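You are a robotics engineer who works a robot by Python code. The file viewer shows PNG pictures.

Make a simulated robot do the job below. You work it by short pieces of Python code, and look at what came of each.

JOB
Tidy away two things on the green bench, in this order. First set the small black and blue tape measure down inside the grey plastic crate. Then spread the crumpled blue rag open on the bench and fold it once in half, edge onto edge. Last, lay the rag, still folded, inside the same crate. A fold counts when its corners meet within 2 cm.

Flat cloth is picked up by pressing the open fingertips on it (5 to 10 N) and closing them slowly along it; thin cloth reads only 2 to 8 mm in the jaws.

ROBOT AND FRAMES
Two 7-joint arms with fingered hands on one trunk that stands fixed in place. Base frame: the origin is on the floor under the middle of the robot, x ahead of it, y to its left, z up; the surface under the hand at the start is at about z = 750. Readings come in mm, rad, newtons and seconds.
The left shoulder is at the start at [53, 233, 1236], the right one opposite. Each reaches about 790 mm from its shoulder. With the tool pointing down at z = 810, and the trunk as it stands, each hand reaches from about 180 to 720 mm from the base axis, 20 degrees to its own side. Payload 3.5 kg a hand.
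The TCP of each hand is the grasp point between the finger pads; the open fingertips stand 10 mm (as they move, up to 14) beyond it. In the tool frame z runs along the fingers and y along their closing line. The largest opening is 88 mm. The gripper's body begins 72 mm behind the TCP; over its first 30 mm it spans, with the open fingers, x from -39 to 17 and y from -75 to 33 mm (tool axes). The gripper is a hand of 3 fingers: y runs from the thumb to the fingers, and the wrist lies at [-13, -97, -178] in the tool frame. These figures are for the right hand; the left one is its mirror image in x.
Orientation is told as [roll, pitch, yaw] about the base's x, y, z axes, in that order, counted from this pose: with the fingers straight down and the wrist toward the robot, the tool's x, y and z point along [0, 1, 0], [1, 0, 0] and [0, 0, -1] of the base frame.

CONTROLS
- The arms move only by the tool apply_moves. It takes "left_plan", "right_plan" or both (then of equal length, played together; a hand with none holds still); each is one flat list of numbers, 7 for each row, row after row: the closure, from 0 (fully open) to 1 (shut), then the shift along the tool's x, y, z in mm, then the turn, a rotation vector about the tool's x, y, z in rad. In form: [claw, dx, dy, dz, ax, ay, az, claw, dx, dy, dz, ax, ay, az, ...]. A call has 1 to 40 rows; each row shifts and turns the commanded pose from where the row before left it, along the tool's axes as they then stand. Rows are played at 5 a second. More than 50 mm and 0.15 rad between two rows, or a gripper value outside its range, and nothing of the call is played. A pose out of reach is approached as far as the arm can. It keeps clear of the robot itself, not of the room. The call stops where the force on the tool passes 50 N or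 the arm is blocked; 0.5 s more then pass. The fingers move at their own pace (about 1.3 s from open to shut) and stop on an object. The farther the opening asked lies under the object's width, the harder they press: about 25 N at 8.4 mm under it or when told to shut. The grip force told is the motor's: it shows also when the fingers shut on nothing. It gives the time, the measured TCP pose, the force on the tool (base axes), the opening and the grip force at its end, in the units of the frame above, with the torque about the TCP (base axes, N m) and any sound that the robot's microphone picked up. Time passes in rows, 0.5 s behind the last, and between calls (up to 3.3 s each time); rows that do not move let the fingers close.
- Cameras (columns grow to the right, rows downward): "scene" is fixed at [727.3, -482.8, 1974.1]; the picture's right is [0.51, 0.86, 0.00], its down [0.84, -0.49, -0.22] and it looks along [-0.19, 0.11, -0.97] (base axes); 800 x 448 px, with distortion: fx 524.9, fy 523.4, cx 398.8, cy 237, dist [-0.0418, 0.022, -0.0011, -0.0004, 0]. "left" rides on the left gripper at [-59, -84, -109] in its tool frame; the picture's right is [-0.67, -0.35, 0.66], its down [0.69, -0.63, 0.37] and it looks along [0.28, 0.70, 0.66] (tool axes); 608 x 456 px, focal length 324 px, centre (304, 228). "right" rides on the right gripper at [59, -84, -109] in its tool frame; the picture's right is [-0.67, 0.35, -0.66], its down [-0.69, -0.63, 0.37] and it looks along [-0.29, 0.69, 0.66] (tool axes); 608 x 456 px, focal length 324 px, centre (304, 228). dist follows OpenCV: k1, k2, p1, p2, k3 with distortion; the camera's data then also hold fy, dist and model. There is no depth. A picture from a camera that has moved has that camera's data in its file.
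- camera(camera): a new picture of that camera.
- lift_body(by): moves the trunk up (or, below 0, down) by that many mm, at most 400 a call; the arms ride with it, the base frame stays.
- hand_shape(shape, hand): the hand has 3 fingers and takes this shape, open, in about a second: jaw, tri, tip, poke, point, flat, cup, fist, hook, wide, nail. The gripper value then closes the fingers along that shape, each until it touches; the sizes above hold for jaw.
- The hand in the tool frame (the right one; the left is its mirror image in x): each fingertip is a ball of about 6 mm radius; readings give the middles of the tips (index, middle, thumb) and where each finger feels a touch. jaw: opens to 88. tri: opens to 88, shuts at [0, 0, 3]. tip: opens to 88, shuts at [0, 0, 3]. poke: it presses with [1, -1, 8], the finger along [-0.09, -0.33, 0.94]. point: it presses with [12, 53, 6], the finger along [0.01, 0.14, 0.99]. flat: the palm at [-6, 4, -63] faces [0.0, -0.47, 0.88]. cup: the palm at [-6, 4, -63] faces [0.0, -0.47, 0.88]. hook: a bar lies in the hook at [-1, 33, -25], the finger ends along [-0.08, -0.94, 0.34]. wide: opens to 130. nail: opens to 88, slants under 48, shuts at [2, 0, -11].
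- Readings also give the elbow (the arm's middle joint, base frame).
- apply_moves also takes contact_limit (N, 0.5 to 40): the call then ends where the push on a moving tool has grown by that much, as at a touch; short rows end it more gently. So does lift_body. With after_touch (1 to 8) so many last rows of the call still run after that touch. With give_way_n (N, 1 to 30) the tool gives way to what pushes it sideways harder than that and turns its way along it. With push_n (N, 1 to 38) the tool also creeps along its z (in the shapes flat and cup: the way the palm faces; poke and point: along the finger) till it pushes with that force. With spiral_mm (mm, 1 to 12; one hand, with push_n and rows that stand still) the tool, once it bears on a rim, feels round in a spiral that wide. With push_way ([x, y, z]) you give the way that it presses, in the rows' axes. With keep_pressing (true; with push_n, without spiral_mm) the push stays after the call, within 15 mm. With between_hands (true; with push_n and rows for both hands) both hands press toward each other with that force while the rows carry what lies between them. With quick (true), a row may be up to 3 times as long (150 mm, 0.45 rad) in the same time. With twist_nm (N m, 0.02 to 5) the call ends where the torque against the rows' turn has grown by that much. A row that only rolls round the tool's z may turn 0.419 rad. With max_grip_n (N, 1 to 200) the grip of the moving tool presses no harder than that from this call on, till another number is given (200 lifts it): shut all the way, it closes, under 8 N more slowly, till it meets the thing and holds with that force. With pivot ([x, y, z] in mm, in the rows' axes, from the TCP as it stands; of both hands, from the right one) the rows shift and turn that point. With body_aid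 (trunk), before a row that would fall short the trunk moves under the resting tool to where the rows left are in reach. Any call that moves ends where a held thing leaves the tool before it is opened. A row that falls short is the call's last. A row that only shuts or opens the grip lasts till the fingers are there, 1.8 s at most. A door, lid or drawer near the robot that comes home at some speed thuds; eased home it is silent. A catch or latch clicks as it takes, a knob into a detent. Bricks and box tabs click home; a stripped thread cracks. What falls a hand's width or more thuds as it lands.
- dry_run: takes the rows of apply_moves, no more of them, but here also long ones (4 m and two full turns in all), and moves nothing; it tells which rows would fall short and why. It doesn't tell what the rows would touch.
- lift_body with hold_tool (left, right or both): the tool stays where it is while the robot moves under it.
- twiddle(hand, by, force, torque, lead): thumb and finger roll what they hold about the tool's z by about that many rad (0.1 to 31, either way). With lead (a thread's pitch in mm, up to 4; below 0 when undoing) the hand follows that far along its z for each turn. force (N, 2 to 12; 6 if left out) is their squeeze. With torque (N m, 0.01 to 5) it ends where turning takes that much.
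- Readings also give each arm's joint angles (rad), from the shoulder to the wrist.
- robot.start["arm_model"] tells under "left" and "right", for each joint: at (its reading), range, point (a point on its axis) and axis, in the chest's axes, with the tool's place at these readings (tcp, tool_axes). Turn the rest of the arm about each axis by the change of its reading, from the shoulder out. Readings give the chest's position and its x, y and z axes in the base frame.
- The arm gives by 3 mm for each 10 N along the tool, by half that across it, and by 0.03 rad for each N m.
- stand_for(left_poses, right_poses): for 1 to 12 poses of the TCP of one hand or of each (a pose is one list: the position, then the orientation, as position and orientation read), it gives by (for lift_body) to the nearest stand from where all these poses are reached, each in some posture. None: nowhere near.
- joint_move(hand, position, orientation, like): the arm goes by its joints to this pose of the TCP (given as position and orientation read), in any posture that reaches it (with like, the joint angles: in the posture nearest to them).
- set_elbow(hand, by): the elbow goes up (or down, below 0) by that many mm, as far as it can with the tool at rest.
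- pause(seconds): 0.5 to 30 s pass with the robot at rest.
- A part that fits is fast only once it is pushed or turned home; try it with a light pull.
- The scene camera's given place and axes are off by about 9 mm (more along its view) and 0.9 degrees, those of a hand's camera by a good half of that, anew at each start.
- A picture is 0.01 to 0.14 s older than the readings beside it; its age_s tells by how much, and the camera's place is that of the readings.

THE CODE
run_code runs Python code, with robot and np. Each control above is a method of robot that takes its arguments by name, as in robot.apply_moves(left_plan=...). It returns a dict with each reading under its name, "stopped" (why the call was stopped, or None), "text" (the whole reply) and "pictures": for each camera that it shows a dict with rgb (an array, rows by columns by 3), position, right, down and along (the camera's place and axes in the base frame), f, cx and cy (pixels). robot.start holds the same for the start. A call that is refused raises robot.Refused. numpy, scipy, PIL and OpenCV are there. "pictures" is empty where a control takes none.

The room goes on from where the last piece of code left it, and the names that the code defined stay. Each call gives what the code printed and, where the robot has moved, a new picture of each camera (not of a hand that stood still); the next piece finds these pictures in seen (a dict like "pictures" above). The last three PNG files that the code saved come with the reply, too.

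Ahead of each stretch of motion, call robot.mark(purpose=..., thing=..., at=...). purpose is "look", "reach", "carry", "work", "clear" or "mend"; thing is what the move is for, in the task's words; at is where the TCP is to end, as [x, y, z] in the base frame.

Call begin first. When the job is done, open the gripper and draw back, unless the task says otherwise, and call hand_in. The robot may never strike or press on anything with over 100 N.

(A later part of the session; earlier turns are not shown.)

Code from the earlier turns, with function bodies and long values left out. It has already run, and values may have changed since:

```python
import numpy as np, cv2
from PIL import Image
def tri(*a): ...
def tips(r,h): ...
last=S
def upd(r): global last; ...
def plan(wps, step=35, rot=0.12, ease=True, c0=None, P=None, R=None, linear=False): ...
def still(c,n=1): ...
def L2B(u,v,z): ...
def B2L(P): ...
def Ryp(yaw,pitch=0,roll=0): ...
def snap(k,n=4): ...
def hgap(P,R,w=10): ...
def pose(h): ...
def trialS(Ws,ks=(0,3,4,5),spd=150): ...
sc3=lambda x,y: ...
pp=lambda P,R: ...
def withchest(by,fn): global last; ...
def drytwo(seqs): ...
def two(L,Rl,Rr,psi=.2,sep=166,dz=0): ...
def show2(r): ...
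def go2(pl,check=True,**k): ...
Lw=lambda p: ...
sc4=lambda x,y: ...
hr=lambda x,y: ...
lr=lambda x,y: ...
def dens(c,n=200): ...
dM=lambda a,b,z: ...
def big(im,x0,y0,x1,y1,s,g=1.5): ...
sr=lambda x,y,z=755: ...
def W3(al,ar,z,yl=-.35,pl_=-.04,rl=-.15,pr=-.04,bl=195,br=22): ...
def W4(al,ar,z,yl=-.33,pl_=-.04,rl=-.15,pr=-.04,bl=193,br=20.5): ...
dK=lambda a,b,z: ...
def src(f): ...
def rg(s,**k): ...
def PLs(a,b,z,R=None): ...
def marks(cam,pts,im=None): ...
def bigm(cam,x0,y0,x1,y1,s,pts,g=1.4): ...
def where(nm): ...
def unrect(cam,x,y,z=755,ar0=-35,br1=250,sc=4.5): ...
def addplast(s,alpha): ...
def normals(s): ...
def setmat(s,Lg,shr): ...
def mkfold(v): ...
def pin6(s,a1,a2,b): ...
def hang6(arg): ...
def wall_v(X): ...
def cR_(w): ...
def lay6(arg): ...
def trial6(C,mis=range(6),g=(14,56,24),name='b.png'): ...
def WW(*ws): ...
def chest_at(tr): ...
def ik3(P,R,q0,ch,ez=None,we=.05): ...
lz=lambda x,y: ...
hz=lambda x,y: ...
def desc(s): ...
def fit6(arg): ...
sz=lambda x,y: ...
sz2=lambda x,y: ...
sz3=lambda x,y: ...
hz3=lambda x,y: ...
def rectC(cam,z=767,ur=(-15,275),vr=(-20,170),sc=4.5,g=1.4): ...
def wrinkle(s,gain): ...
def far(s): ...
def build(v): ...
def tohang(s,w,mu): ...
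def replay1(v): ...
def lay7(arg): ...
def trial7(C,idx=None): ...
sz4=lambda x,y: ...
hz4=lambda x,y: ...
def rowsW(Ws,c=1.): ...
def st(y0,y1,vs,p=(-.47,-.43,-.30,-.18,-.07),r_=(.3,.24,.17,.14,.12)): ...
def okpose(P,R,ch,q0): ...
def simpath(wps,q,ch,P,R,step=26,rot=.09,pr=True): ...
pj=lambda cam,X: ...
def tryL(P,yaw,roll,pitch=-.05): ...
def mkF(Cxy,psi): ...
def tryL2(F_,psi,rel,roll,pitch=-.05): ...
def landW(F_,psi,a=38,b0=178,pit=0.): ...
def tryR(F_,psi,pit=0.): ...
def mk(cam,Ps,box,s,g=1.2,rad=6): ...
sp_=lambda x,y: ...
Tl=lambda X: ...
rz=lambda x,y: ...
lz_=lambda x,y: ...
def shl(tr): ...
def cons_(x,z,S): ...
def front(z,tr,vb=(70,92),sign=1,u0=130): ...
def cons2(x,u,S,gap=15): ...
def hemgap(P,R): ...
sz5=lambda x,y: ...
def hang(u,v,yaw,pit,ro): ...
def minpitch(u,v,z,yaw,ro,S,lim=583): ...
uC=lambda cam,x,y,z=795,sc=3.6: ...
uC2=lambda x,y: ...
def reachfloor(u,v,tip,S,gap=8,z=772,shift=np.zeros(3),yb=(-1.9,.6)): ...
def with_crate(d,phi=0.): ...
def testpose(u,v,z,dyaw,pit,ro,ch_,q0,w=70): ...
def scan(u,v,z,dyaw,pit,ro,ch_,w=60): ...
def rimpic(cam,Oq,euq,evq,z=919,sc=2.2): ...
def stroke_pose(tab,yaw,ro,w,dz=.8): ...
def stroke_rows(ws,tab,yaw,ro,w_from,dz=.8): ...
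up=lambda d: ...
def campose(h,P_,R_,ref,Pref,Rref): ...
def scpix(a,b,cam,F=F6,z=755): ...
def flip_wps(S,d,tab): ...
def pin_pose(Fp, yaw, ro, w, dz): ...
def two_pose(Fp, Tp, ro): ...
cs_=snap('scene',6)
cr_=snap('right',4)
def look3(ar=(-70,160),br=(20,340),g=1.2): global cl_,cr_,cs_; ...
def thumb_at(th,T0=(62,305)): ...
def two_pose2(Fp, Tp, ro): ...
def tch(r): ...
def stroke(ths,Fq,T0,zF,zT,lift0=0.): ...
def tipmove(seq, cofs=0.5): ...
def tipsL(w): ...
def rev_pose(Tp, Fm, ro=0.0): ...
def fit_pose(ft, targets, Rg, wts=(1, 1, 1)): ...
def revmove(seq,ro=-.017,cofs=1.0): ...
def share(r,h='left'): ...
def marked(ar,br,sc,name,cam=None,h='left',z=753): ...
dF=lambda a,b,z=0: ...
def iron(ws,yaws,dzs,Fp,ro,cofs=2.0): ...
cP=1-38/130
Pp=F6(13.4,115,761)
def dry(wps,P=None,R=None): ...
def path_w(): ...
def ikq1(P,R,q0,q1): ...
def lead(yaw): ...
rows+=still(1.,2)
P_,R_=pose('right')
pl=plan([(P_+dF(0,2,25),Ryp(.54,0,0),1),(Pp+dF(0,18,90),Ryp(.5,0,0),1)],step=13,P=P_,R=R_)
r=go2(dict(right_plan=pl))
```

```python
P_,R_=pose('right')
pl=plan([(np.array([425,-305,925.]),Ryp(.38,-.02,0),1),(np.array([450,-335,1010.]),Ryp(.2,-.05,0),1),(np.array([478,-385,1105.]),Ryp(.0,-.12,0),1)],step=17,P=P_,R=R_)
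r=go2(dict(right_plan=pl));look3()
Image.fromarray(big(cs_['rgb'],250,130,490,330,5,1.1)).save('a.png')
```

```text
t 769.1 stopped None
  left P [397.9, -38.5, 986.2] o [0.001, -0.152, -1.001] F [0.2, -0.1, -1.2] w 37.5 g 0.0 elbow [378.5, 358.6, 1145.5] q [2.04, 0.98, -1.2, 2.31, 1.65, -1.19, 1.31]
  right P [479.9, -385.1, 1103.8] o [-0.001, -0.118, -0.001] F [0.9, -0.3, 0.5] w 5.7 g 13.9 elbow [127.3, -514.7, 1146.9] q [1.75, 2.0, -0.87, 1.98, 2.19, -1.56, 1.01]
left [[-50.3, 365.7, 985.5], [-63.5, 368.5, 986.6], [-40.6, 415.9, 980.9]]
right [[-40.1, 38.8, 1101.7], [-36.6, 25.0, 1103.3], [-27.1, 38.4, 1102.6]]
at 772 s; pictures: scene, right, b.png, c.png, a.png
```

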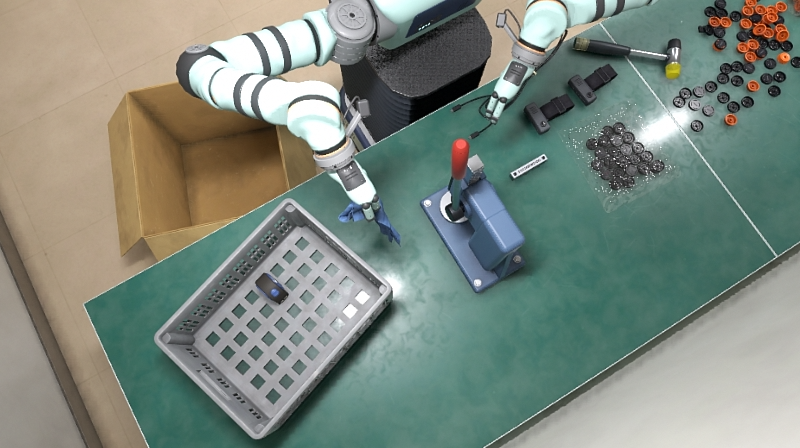

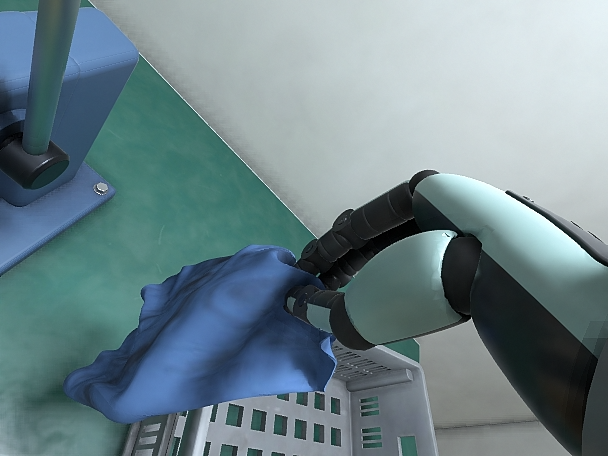

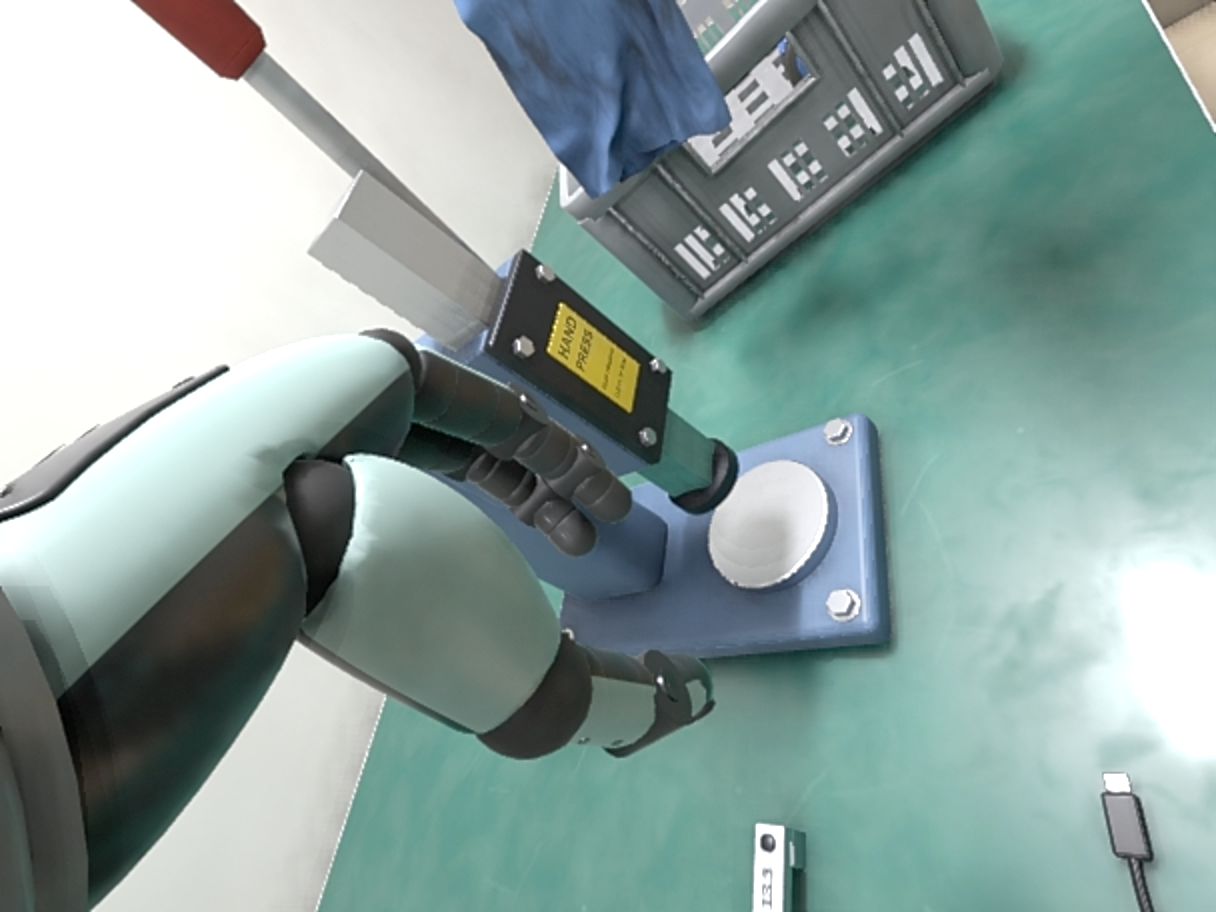

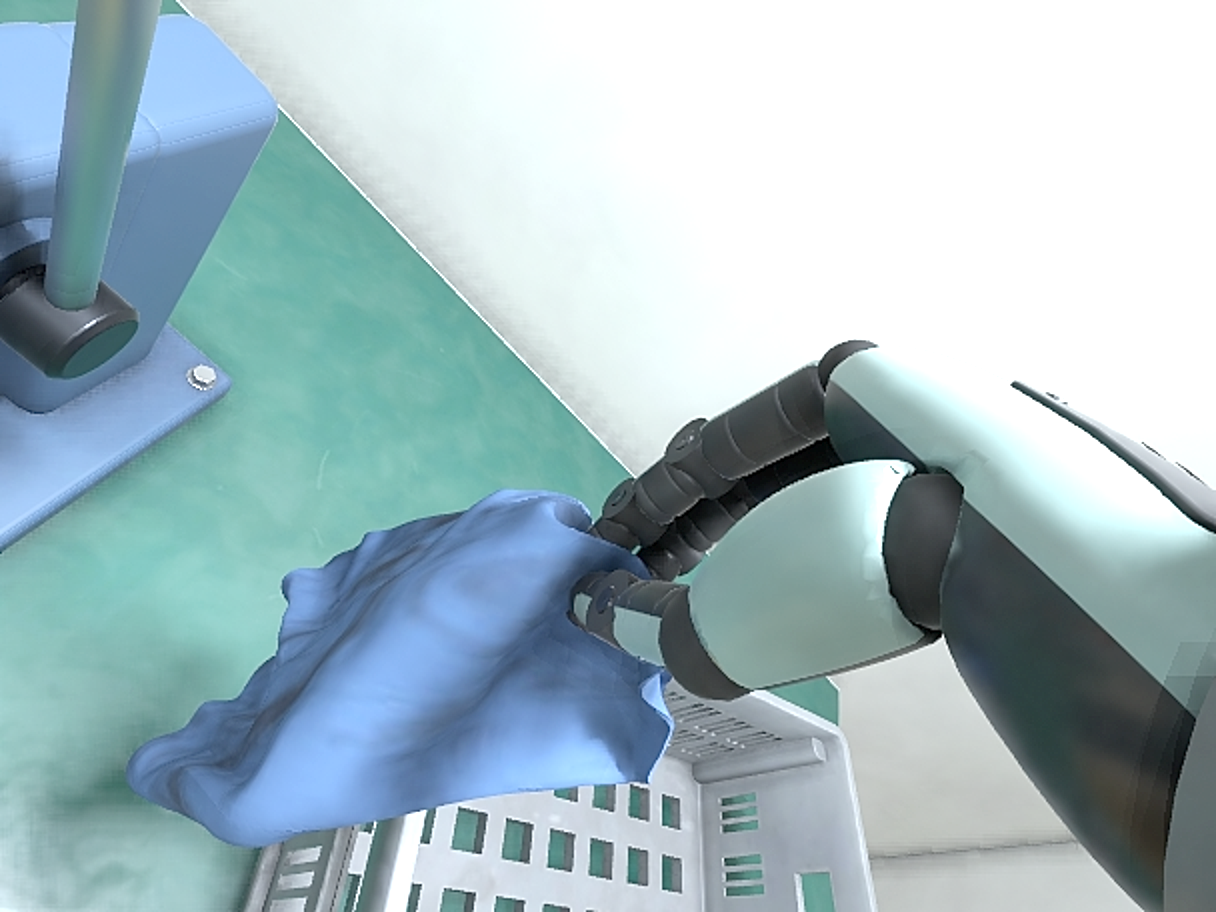

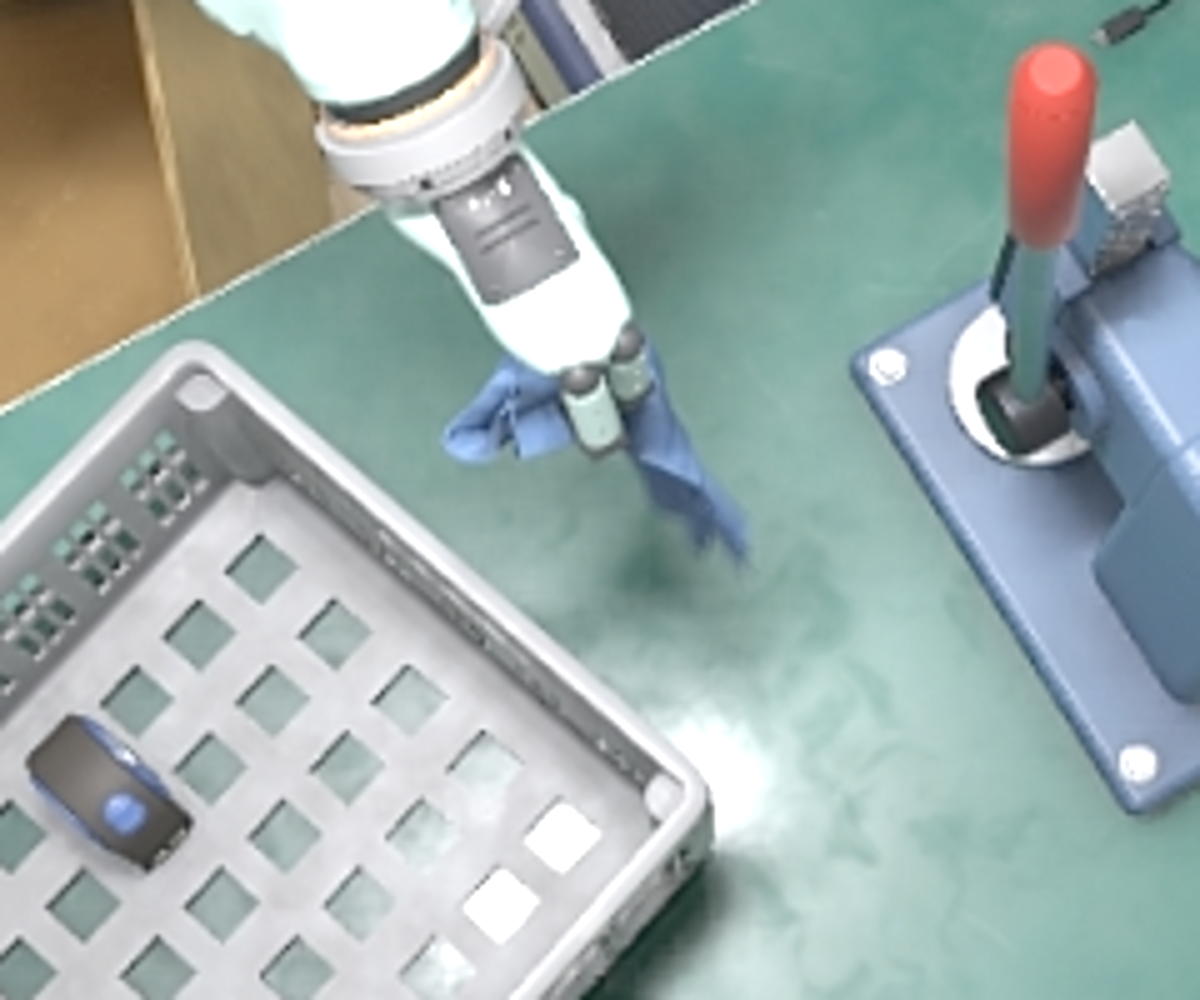

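```python
cl_=snap('left',8);cs_=snap('scene',10)
Image.fromarray(big(cl_['rgb'],220,0,400,120,7,1.7)).save('b.png')
Image.fromarray(big(cs_['rgb'],330,185,420,255,12,1.4)).save('a.png')
P_,R_=pose('right')
for nm,a,b,c in [('A',(299,97),(399,243),(143,290)),('B',(299,97),(390,240.5),None),('cr',(365,63),None,(66,385))]:
    L=[(cl_,a)]+([(cs_,b)] if b else [])+([(cr_,c)] if c else [])
    X=tri(*L);print(nm,X)
    X=X[0] if isinstance(X,tuple) else X
    print(np.round(X-P_,1))
```

```text
A (array([ 533.37, -349.45,  927.63]), [3.5, 3.8, 5.1])
[  53.5   35.7 -176.2]
B (array([ 530.08, -360.31,  929.29]), [10.8, 10.8])
[  50.2   24.8 -174.5]
cr (array([ 446.66, -352.61,  911.96]), [3.1, 3.1])
[ -33.2   32.5 -191.8]
at 772 s; pictures: b.png, a.png
```

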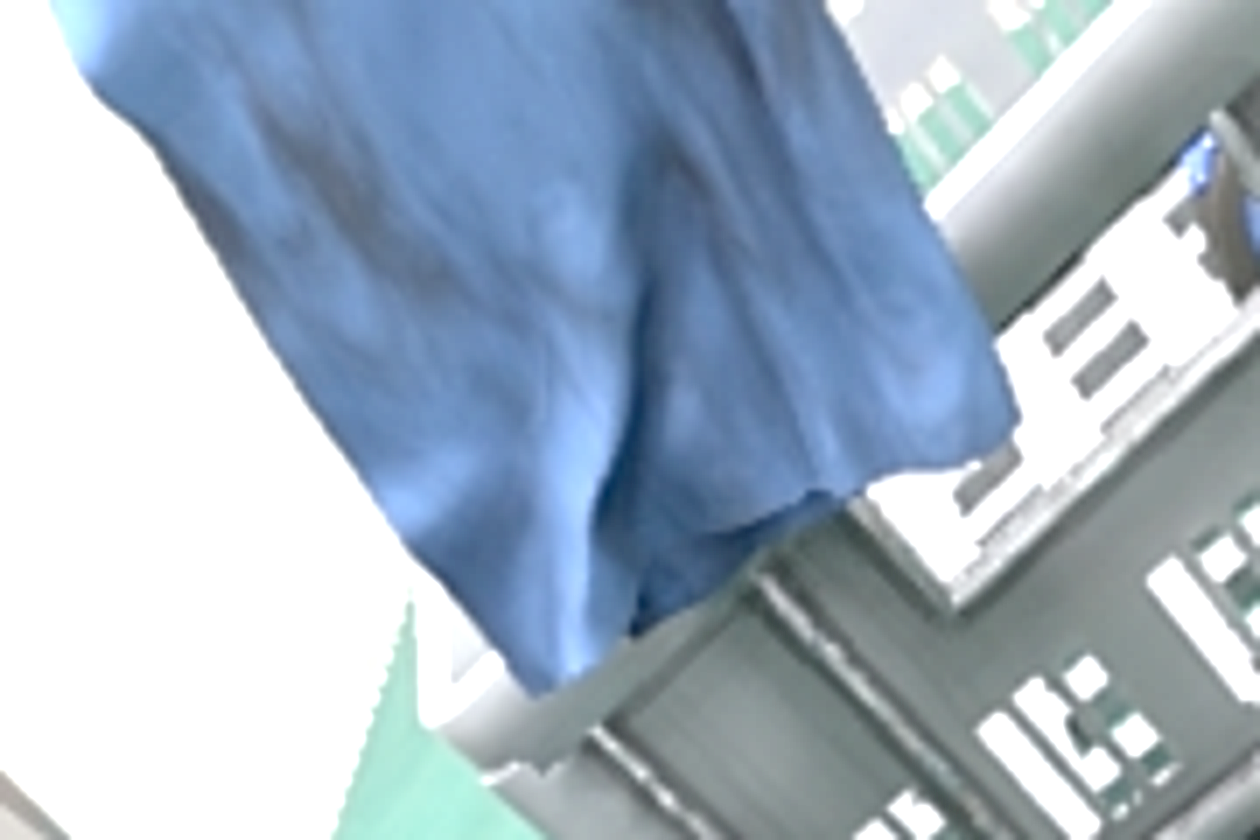

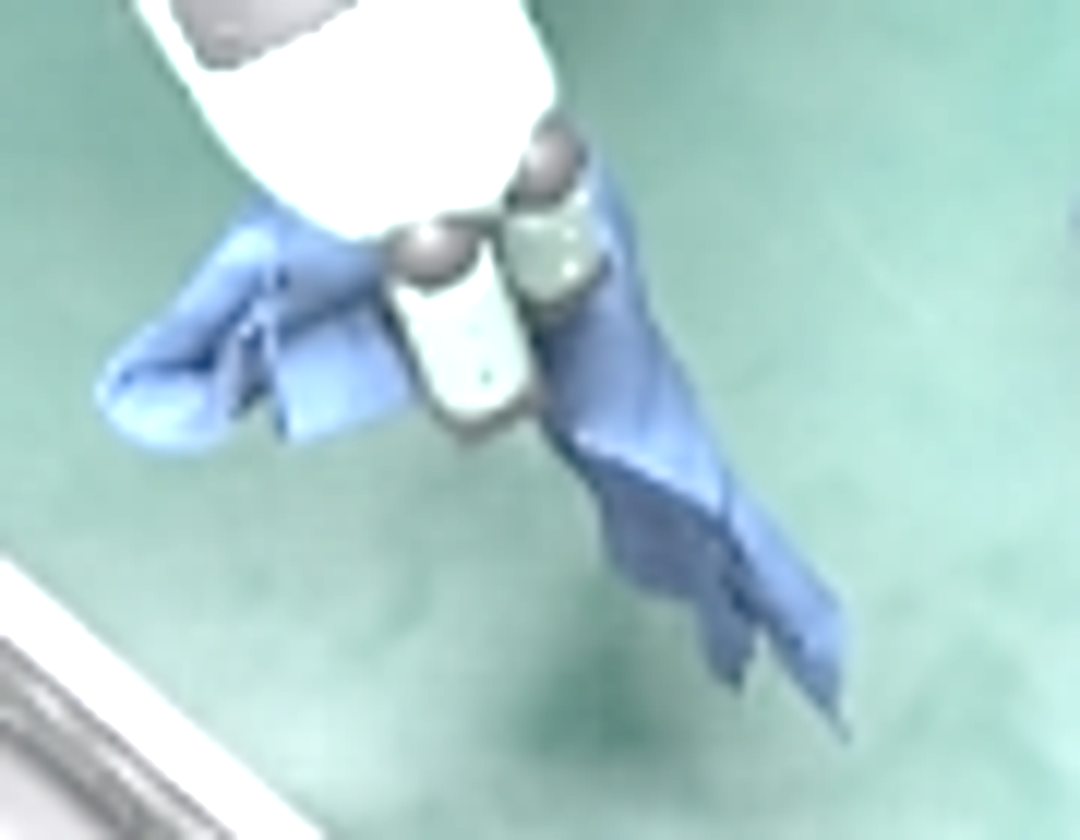

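```python
P_,R_=pose('right')
W1=[(np.array([492,-405,1128.]),Ryp(0,-.16,0),1),(L2B(170,20,1132),Ryp(.03,-.15,0),1),(L2B(172,72,1110),Ryp(.08,-.1,0),1),(L2B(172,70,1040),Ryp(.12,-.05,0),1),(L2B(172,62,978),Ryp(.15,-.03,0),1)]
W2=[(L2B(172,70,958),Ryp(.15,-.03,0),1),(L2B(172,100,942),Ryp(.15,-.03,-.02),1),(L2B(170,143,914),Ryp(.14,-.03,-.05),1),(L2B(167,194,866),Ryp(.12,-.03,-.1),1)]
W3=[(L2B(163,228,824),Ryp(.1,-.03,-.15),1),(L2B(168,232,800),Ryp(.1,-.03,-.16),1),(L2B(174,230,780),Ryp(.1,-.03,-.16),1)]
print(dry(W1+W2+W3))
for P,R,c in W1+W2+W3: print(np.round(B2L(P)),hgap(P,R,10))
pl=plan(W1,step=17,P=P_,R=R_);print(len(pl)//7,robot.dry_run(right_plan=pl)['text'])
for P,R in plan.poses: print(np.round(B2L(P)),end=' ')
```

```text
every row is in reach
right fingertips at the last pose, as now bent (base frame): [[593.0, -681.0, 777.0], [595.0, -695.0, 780.0], [582.0, -686.0, 779.0]]
[ 170.  -66. 1128.] (196, 11)
[ 170.   20. 1132.] (201, 11)
[ 172.   72. 1110.] (194, 11)
[ 172.   70. 1040.] (132, 11)
[172.  62. 978.] (84, 11)
[172.  70. 958.] (79, 11)
[172. 100. 942.] (74, 11)
[170. 143. 914.] (67, 12)
[167. 194. 866.] (55, 13)
[163. 228. 824.] (58, 13)
[168. 232. 800.] (48, 0)
[174. 230. 780.] (43, 0)
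20 every row is in reach
right fingertips at the last pose, as now bent (base frame): [[539.0, -521.0, 975.0], [542.0, -535.0, 976.0], [529.0, -526.0, 977.0]]
[ 167.  -84. 1111.] [ 169.  -73. 1125.] [ 171.  -60. 1129.] [ 171.  -45. 1130.] [ 171.  -29. 1131.] [ 171.  -11. 1132.] [ 170.    6. 1132.] [ 170.   22. 1132.] [ 171.   41. 1129.] [ 171.   60. 1122.] [ 172.   71. 1113.] [ 172.   72. 1103.] [ 172.   72. 1088.] [ 172.   71. 1070.] [ 172.   70. 1051.] [ 172.   70. 1034.] [ 172.   68. 1018.] [ 172.   66. 1002.] [172.  63. 986.] [172.  62. 978.]
at 772 s; pictures: scene
```

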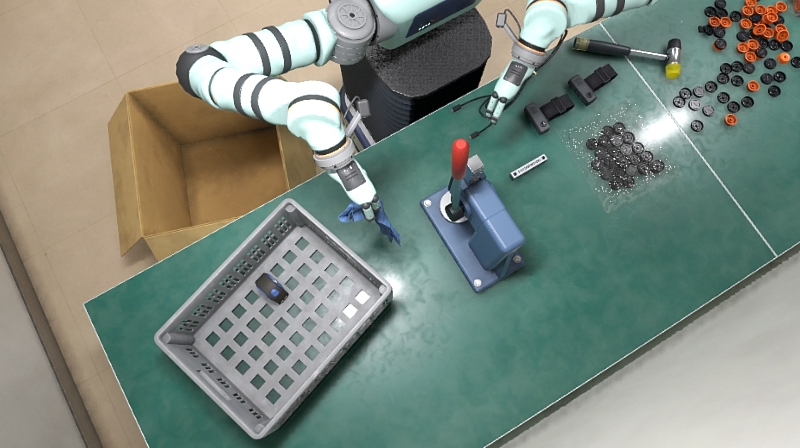

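```python
pl=plan(W1,step=14,P=P_,R=R_)
r=go2(dict(right_plan=pl))
def lookC(g=1.3):
    global cs_,cr_
    cs_=snap('scene',8);cr_=snap('right',4)
    Image.fromarray(rectC(cs_,769,(40,280),(-10,310),3.5,1.0)).save('a.png')
    Image.fromarray(big(cr_['rgb'],0,0,608,456,2,g)).save('c.png')
    print(np.round(B2L(pose('right')[0]),1))
lookC()
```

```text
t 777.9 stopped None
  left P [398.2, -38.2, 984.8] o [0.001, -0.152, -1.001] F [0.0, -1.2, -0.6] w 37.5 g 0.0 elbow [376.2, 357.5, 1148.0] q [2.04, 0.99, -1.2, 2.31, 1.65, -1.19, 1.31]
  right P [532.3, -526.4, 978.3] o [-0.003, -0.03, 0.147] F [-0.7, 0.5, -0.3] w 5.7 g 13.6 elbow [142.5, -520.2, 1135.4] q [1.39, 1.97, -1.08, 1.55, 2.32, -1.1, 0.1]
[170.9  61.8 978.3]
at 778 s; pictures: scene, right, a.png, c.png
```

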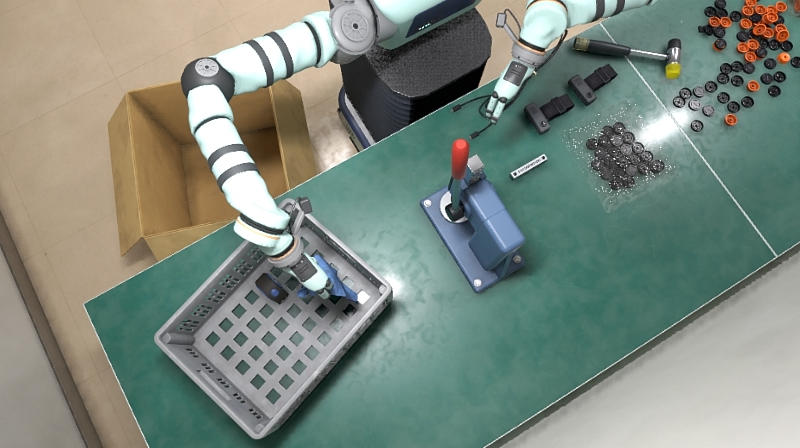

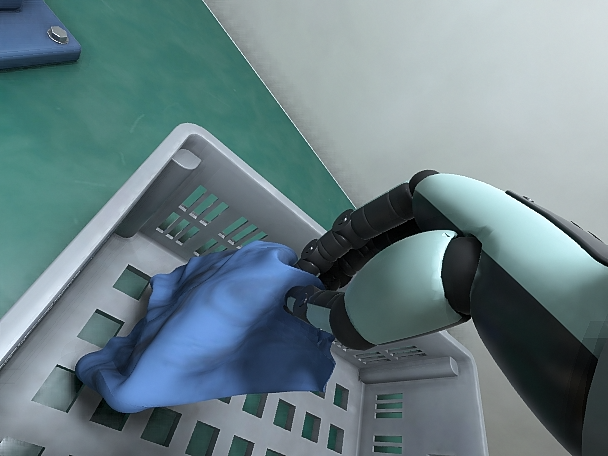

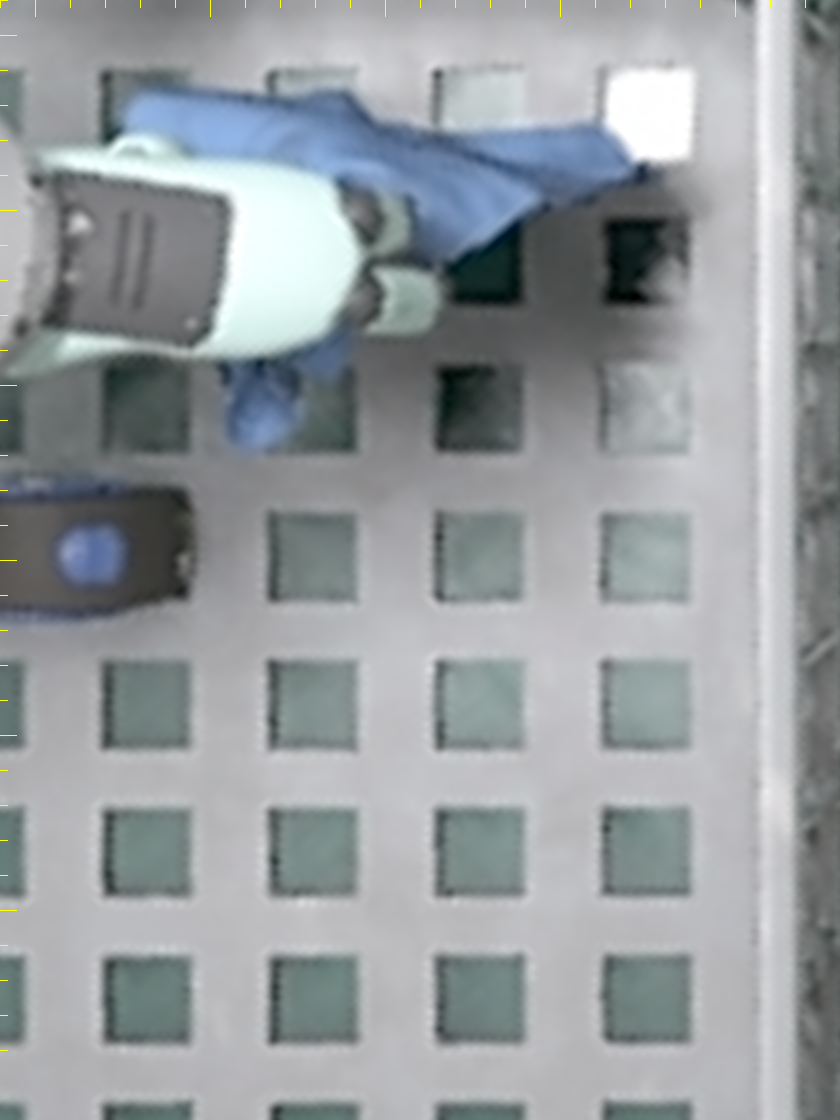

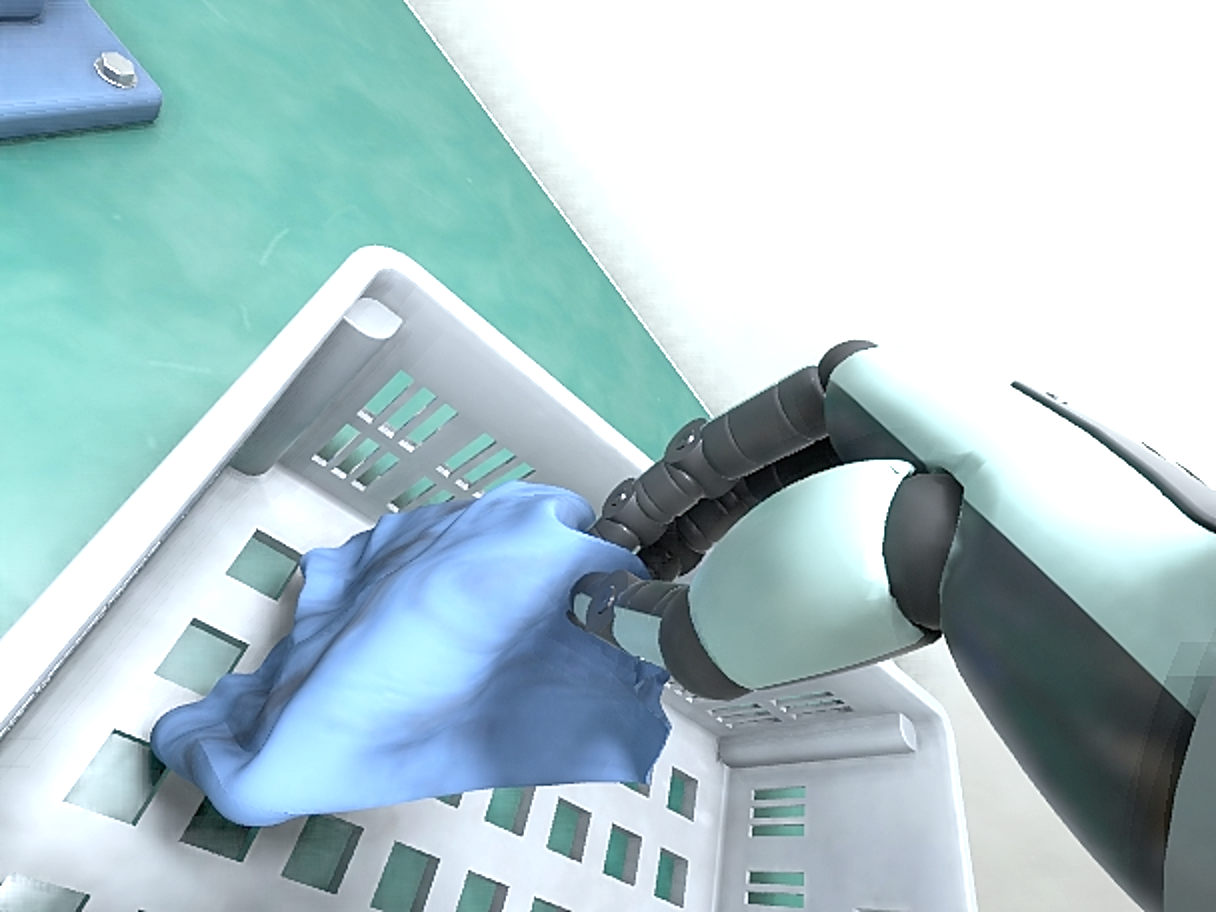

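```python
P_,R_=pose('right')
W2=[(L2B(171,68,958),Ryp(.2,-.02,0),1),(L2B(171,92,942),Ryp(.22,-.02,-.02),1),(L2B(169,138,914),Ryp(.18,-.03,-.05),1),(L2B(166,190,868),Ryp(.12,-.03,-.1),1)]
pl=plan(W2,step=11,P=P_,R=R_)
r=go2(dict(right_plan=pl));lookC()
```

```text
t 781.8 stopped None
  left P [398.2, -38.2, 984.8] o [0.001, -0.152, -1.001] F [-0.1, 0.9, -0.2] w 37.5 g 0.0 elbow [376.2, 357.5, 1148.0] q [2.04, 0.99, -1.2, 2.31, 1.65, -1.19, 1.31]
  right P [568.3, -649.0, 866.8] o [-0.092, -0.03, 0.123] F [0.4, 0.3, -0.1] w 5.7 g 13.6 elbow [211.6, -520.2, 1077.6] q [1.2, 1.69, -1.14, 0.98, 2.47, -0.96, -0.45]
[167.1 189.5 866.8]
at 782 s; pictures: scene, right, a.png, c.png
```

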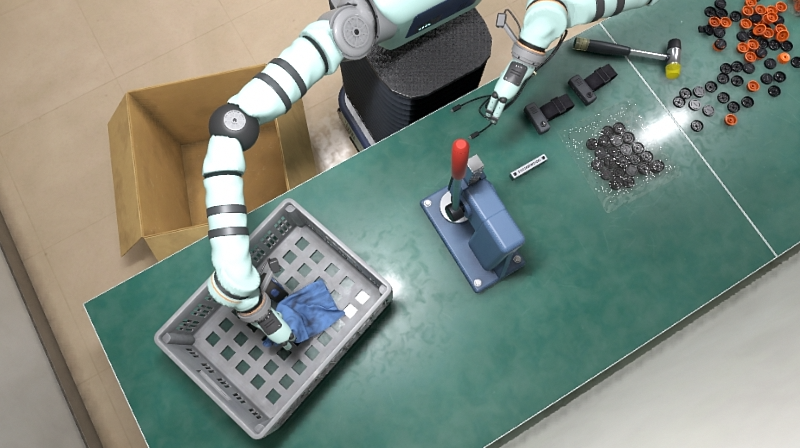

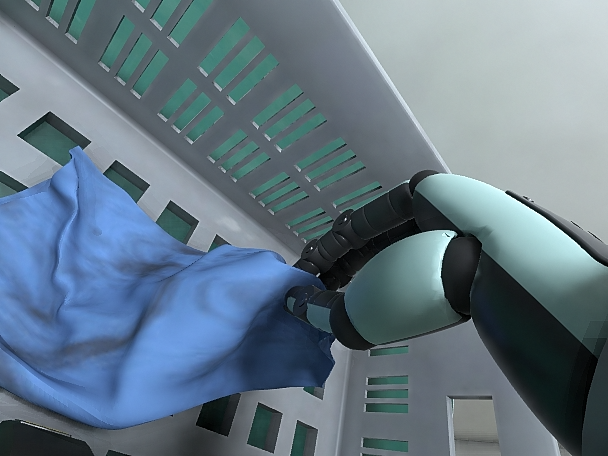

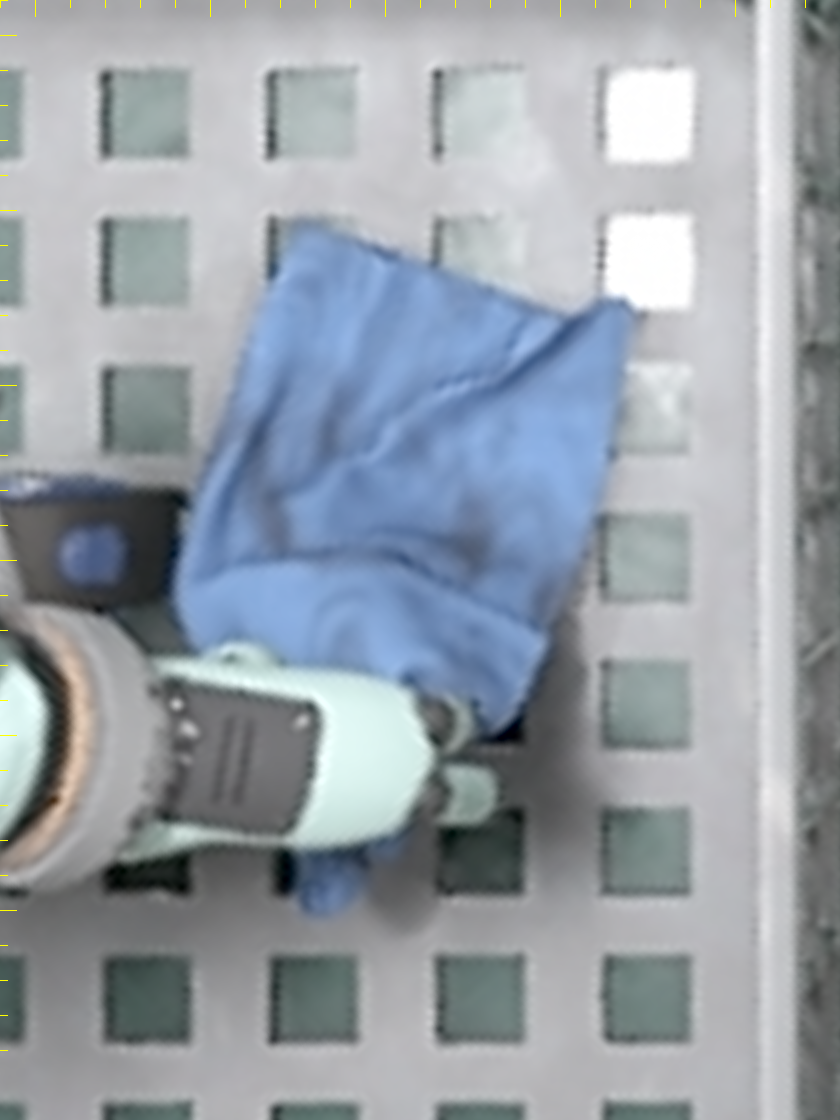

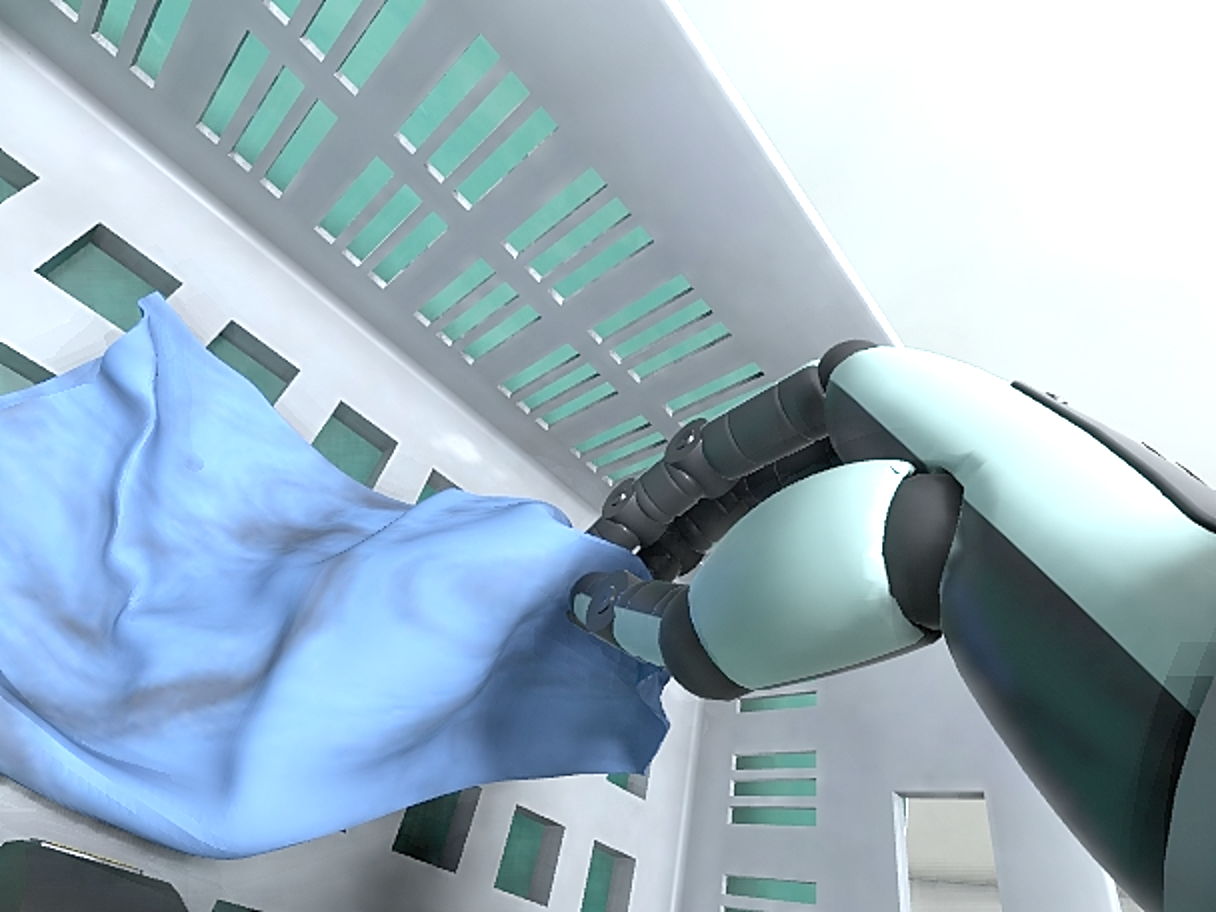

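```python
cr_=snap('right',10);cs_=snap('scene',16)
Image.fromarray(big(cr_['rgb'],0,110,180,260,7,1.35)).save('c.png')
Image.fromarray(rectC(cs_,770,(110,250),(35,150),8,1.05)).save('a.png')
Image.fromarray(rectC(cr_,770,(110,250),(35,150),8,1.05)).save('b.png')
print(np.round(B2L(tri((cr_,(78,147)),(cs_,(343,313)))[0]),1))
```

```text
[219.1  79.4 780.8]
at 782 s; pictures: c.png, a.png, b.png
```

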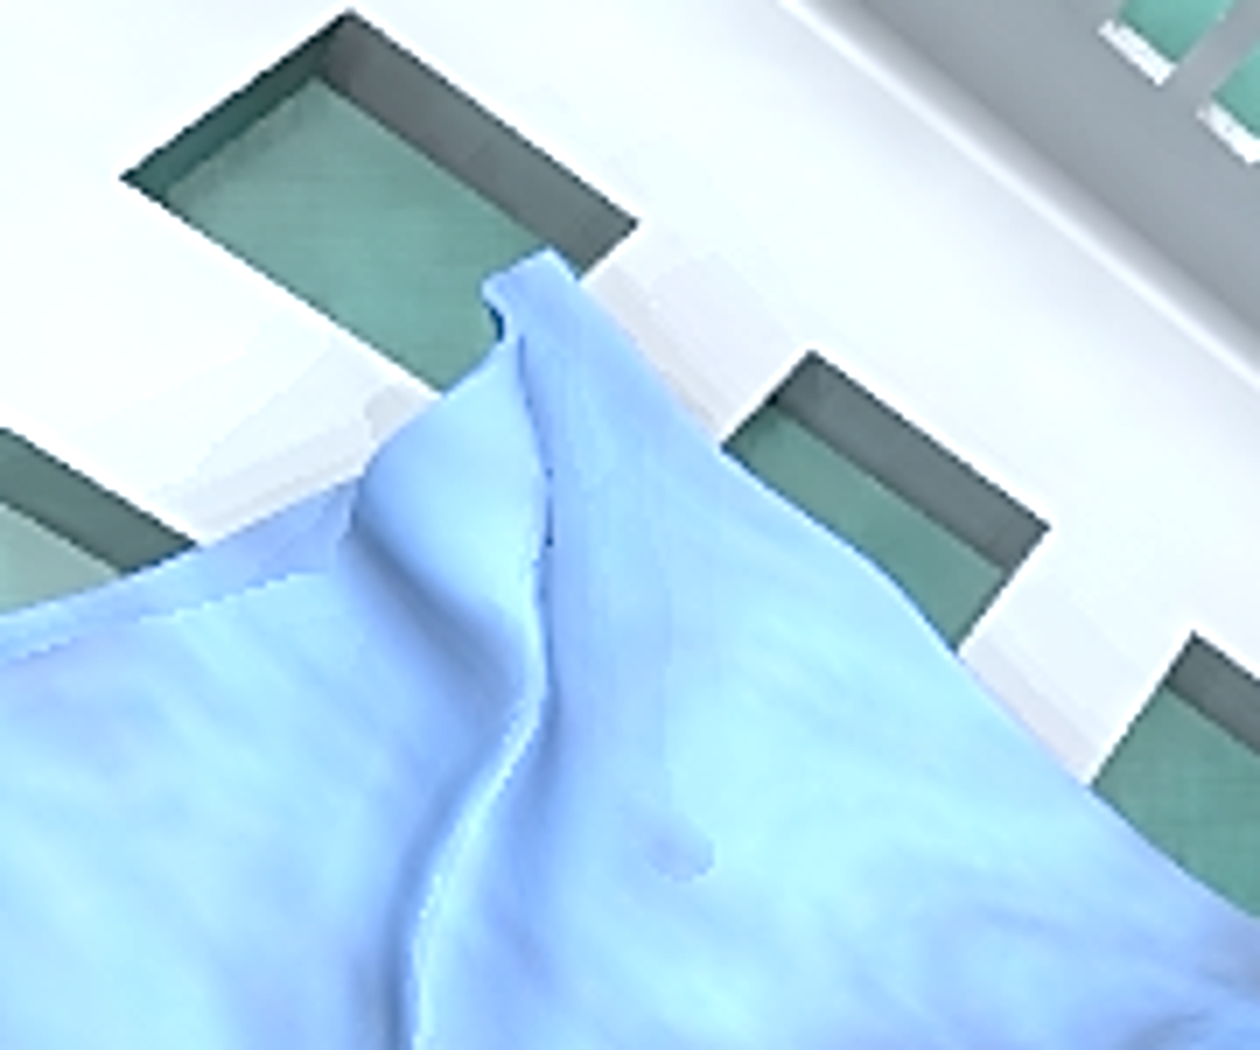

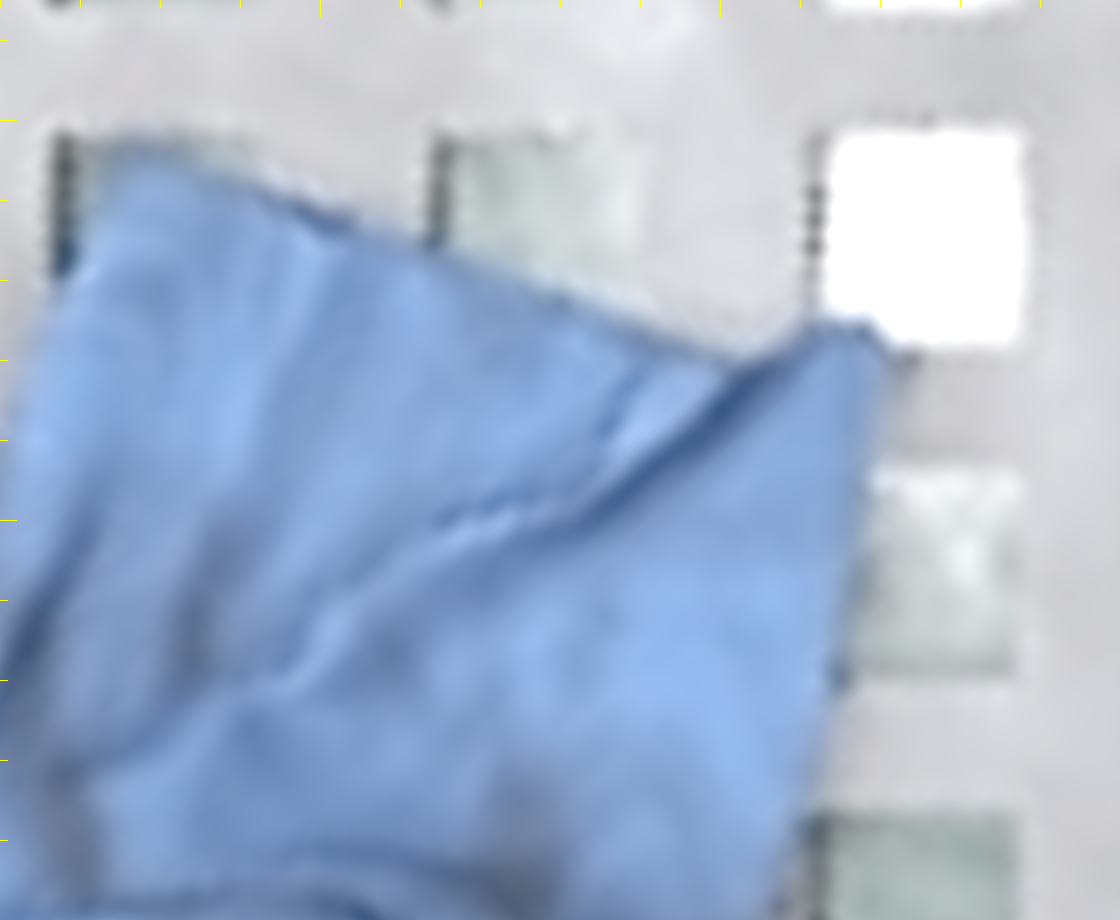

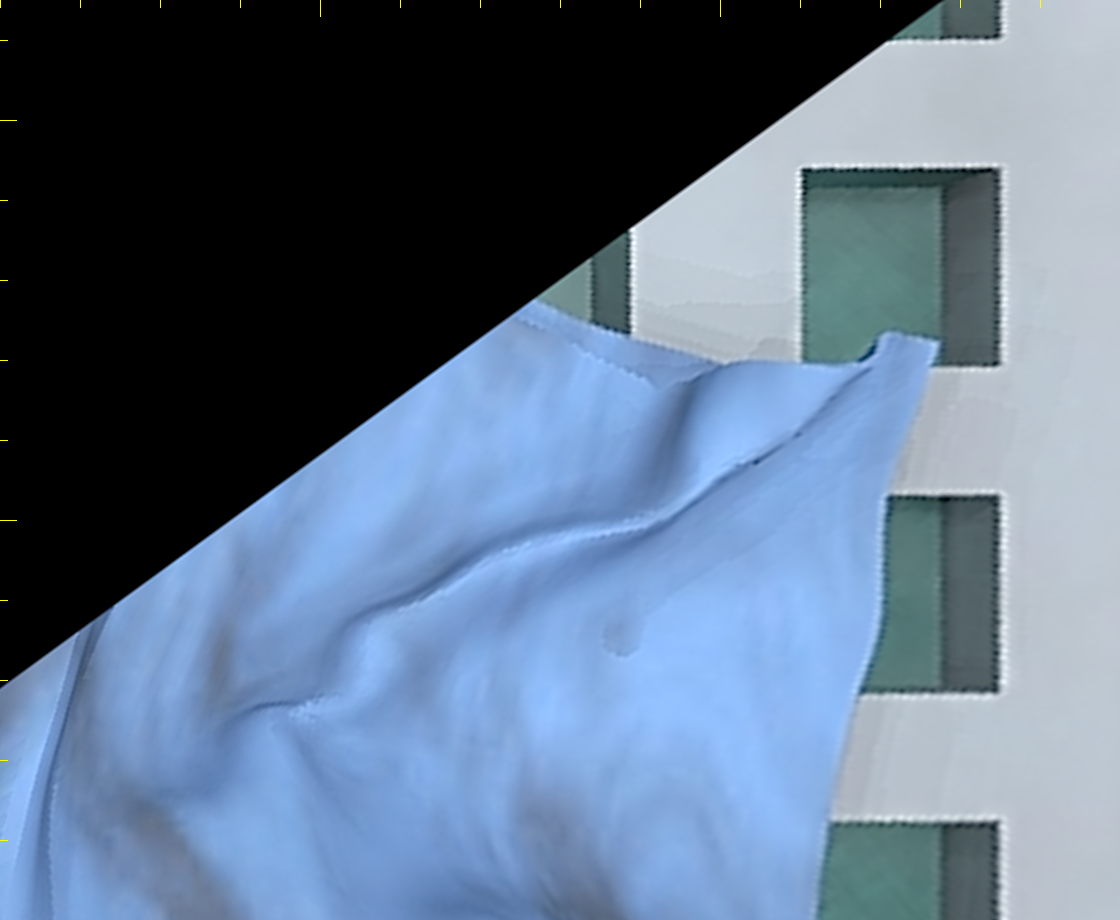

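```python
P_,R_=pose('right')
print('droop corner',np.round(B2L(tri((cr_,(324,386)),(cs_,(265,346)))[0]),1))
for u,v,yaw,rol in [(160,243,.02,-.16),(156,246,0,-.16),(156,250,0,-.2),(156,250,-.05,-.16),(156,246,0,-.12)]:
    W3=[(L2B(u-9,v-8,828),Ryp(yaw+.03,-.03,rol+.02),1),(L2B(u-6,v+2,804),Ryp(yaw,-.03,rol),1),(L2B(u,v,778),Ryp(yaw,-.02,rol),1)]
    pl=plan(W3,step=10,P=P_,R=R_)
    print(u,v,yaw,rol,[hgap(P,R,40) for P,R,c in W3],robot.dry_run(right_plan=pl)['text'][:130])
```

```text
droop corner [147.8 241.5 843. ]
160 243 0.02 -0.16 [(57, 1), (43, 0), (35, 0)] every row is in reach
right fingertips at the last pose, as now bent (base frame): [[585.0, -699.0, 776.0], [586.0, -712.0, 779.0]
156 246 0 -0.16 [(54, 1), (40, 0), (32, 0)] every row is in reach
right fingertips at the last pose, as now bent (base frame): [[582.0, -703.0, 775.0], [583.0, -717.0, 779.0]
156 250 0 -0.2 [(55, 1), (41, 0), (33, 0)] every row is in reach
right fingertips at the last pose, as now bent (base frame): [[583.0, -707.0, 775.0], [584.0, -721.0, 779.0]
156 250 -0.05 -0.16 [(55, 1), (42, 0), (34, 0)] every row is in reach
right fingertips at the last pose, as now bent (base frame): [[583.0, -707.0, 775.0], [583.0, -721.0, 779.0]
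156 246 0 -0.12 [(52, 1), (39, 0), (30, 0)] every row is in reach
right fingertips at the last pose, as now bent (base frame): [[582.0, -703.0, 776.0], [583.0, -716.0, 778.0]
at 782 s; pictures: scene
```

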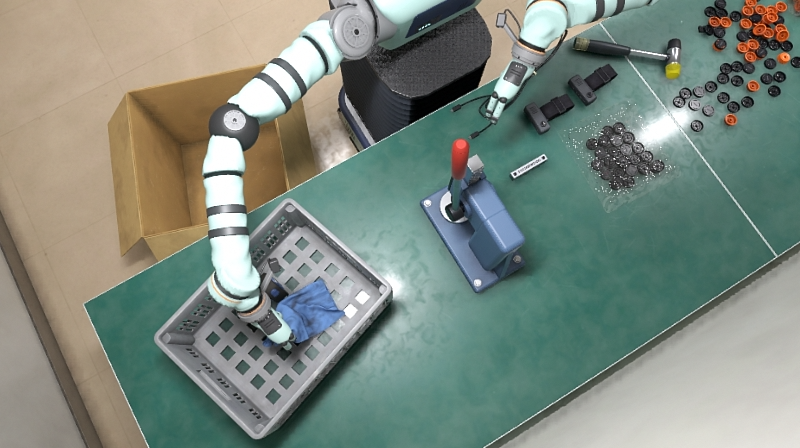

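```python
W3=[(L2B(150,238,828),Ryp(.03,-.03,-.15),1),(L2B(149,251,800),Ryp(-.02,-.03,-.17),1),(L2B(157,249,779),Ryp(-.02,-.02,-.16),1)]
pl=plan(W3,step=10,P=P_,R=R_)
r=go2(dict(right_plan=pl));lookC()
print([np.round(B2L(t),1).tolist() for t in tips(last,'right')])
```

```text
t 785.1 stopped None
  left P [398.1, -38.2, 984.8] o [0.001, -0.152, -1.001] F [-0.2, -0.5, -0.6] w 37.5 g 0.1 elbow [376.2, 357.5, 1148.0] q [2.04, 0.99, -1.2, 2.31, 1.65, -1.19, 1.31]
  right P [577.2, -711.7, 778.6] o [-0.166, -0.016, -0.021] F [-0.2, 0.1, 0.1] w 5.7 g 13.9 elbow [266.9, -497.8, 1006.0] q [1.13, 1.39, -1.1, 0.5, 2.44, -0.9, -0.64]
[156.  251.9 778.6]
[[164.7, 250.0, 774.9], [160.7, 263.2, 778.7], [152.0, 249.3, 777.7]]
at 785 s; pictures: scene, right, a.png, c.png
```

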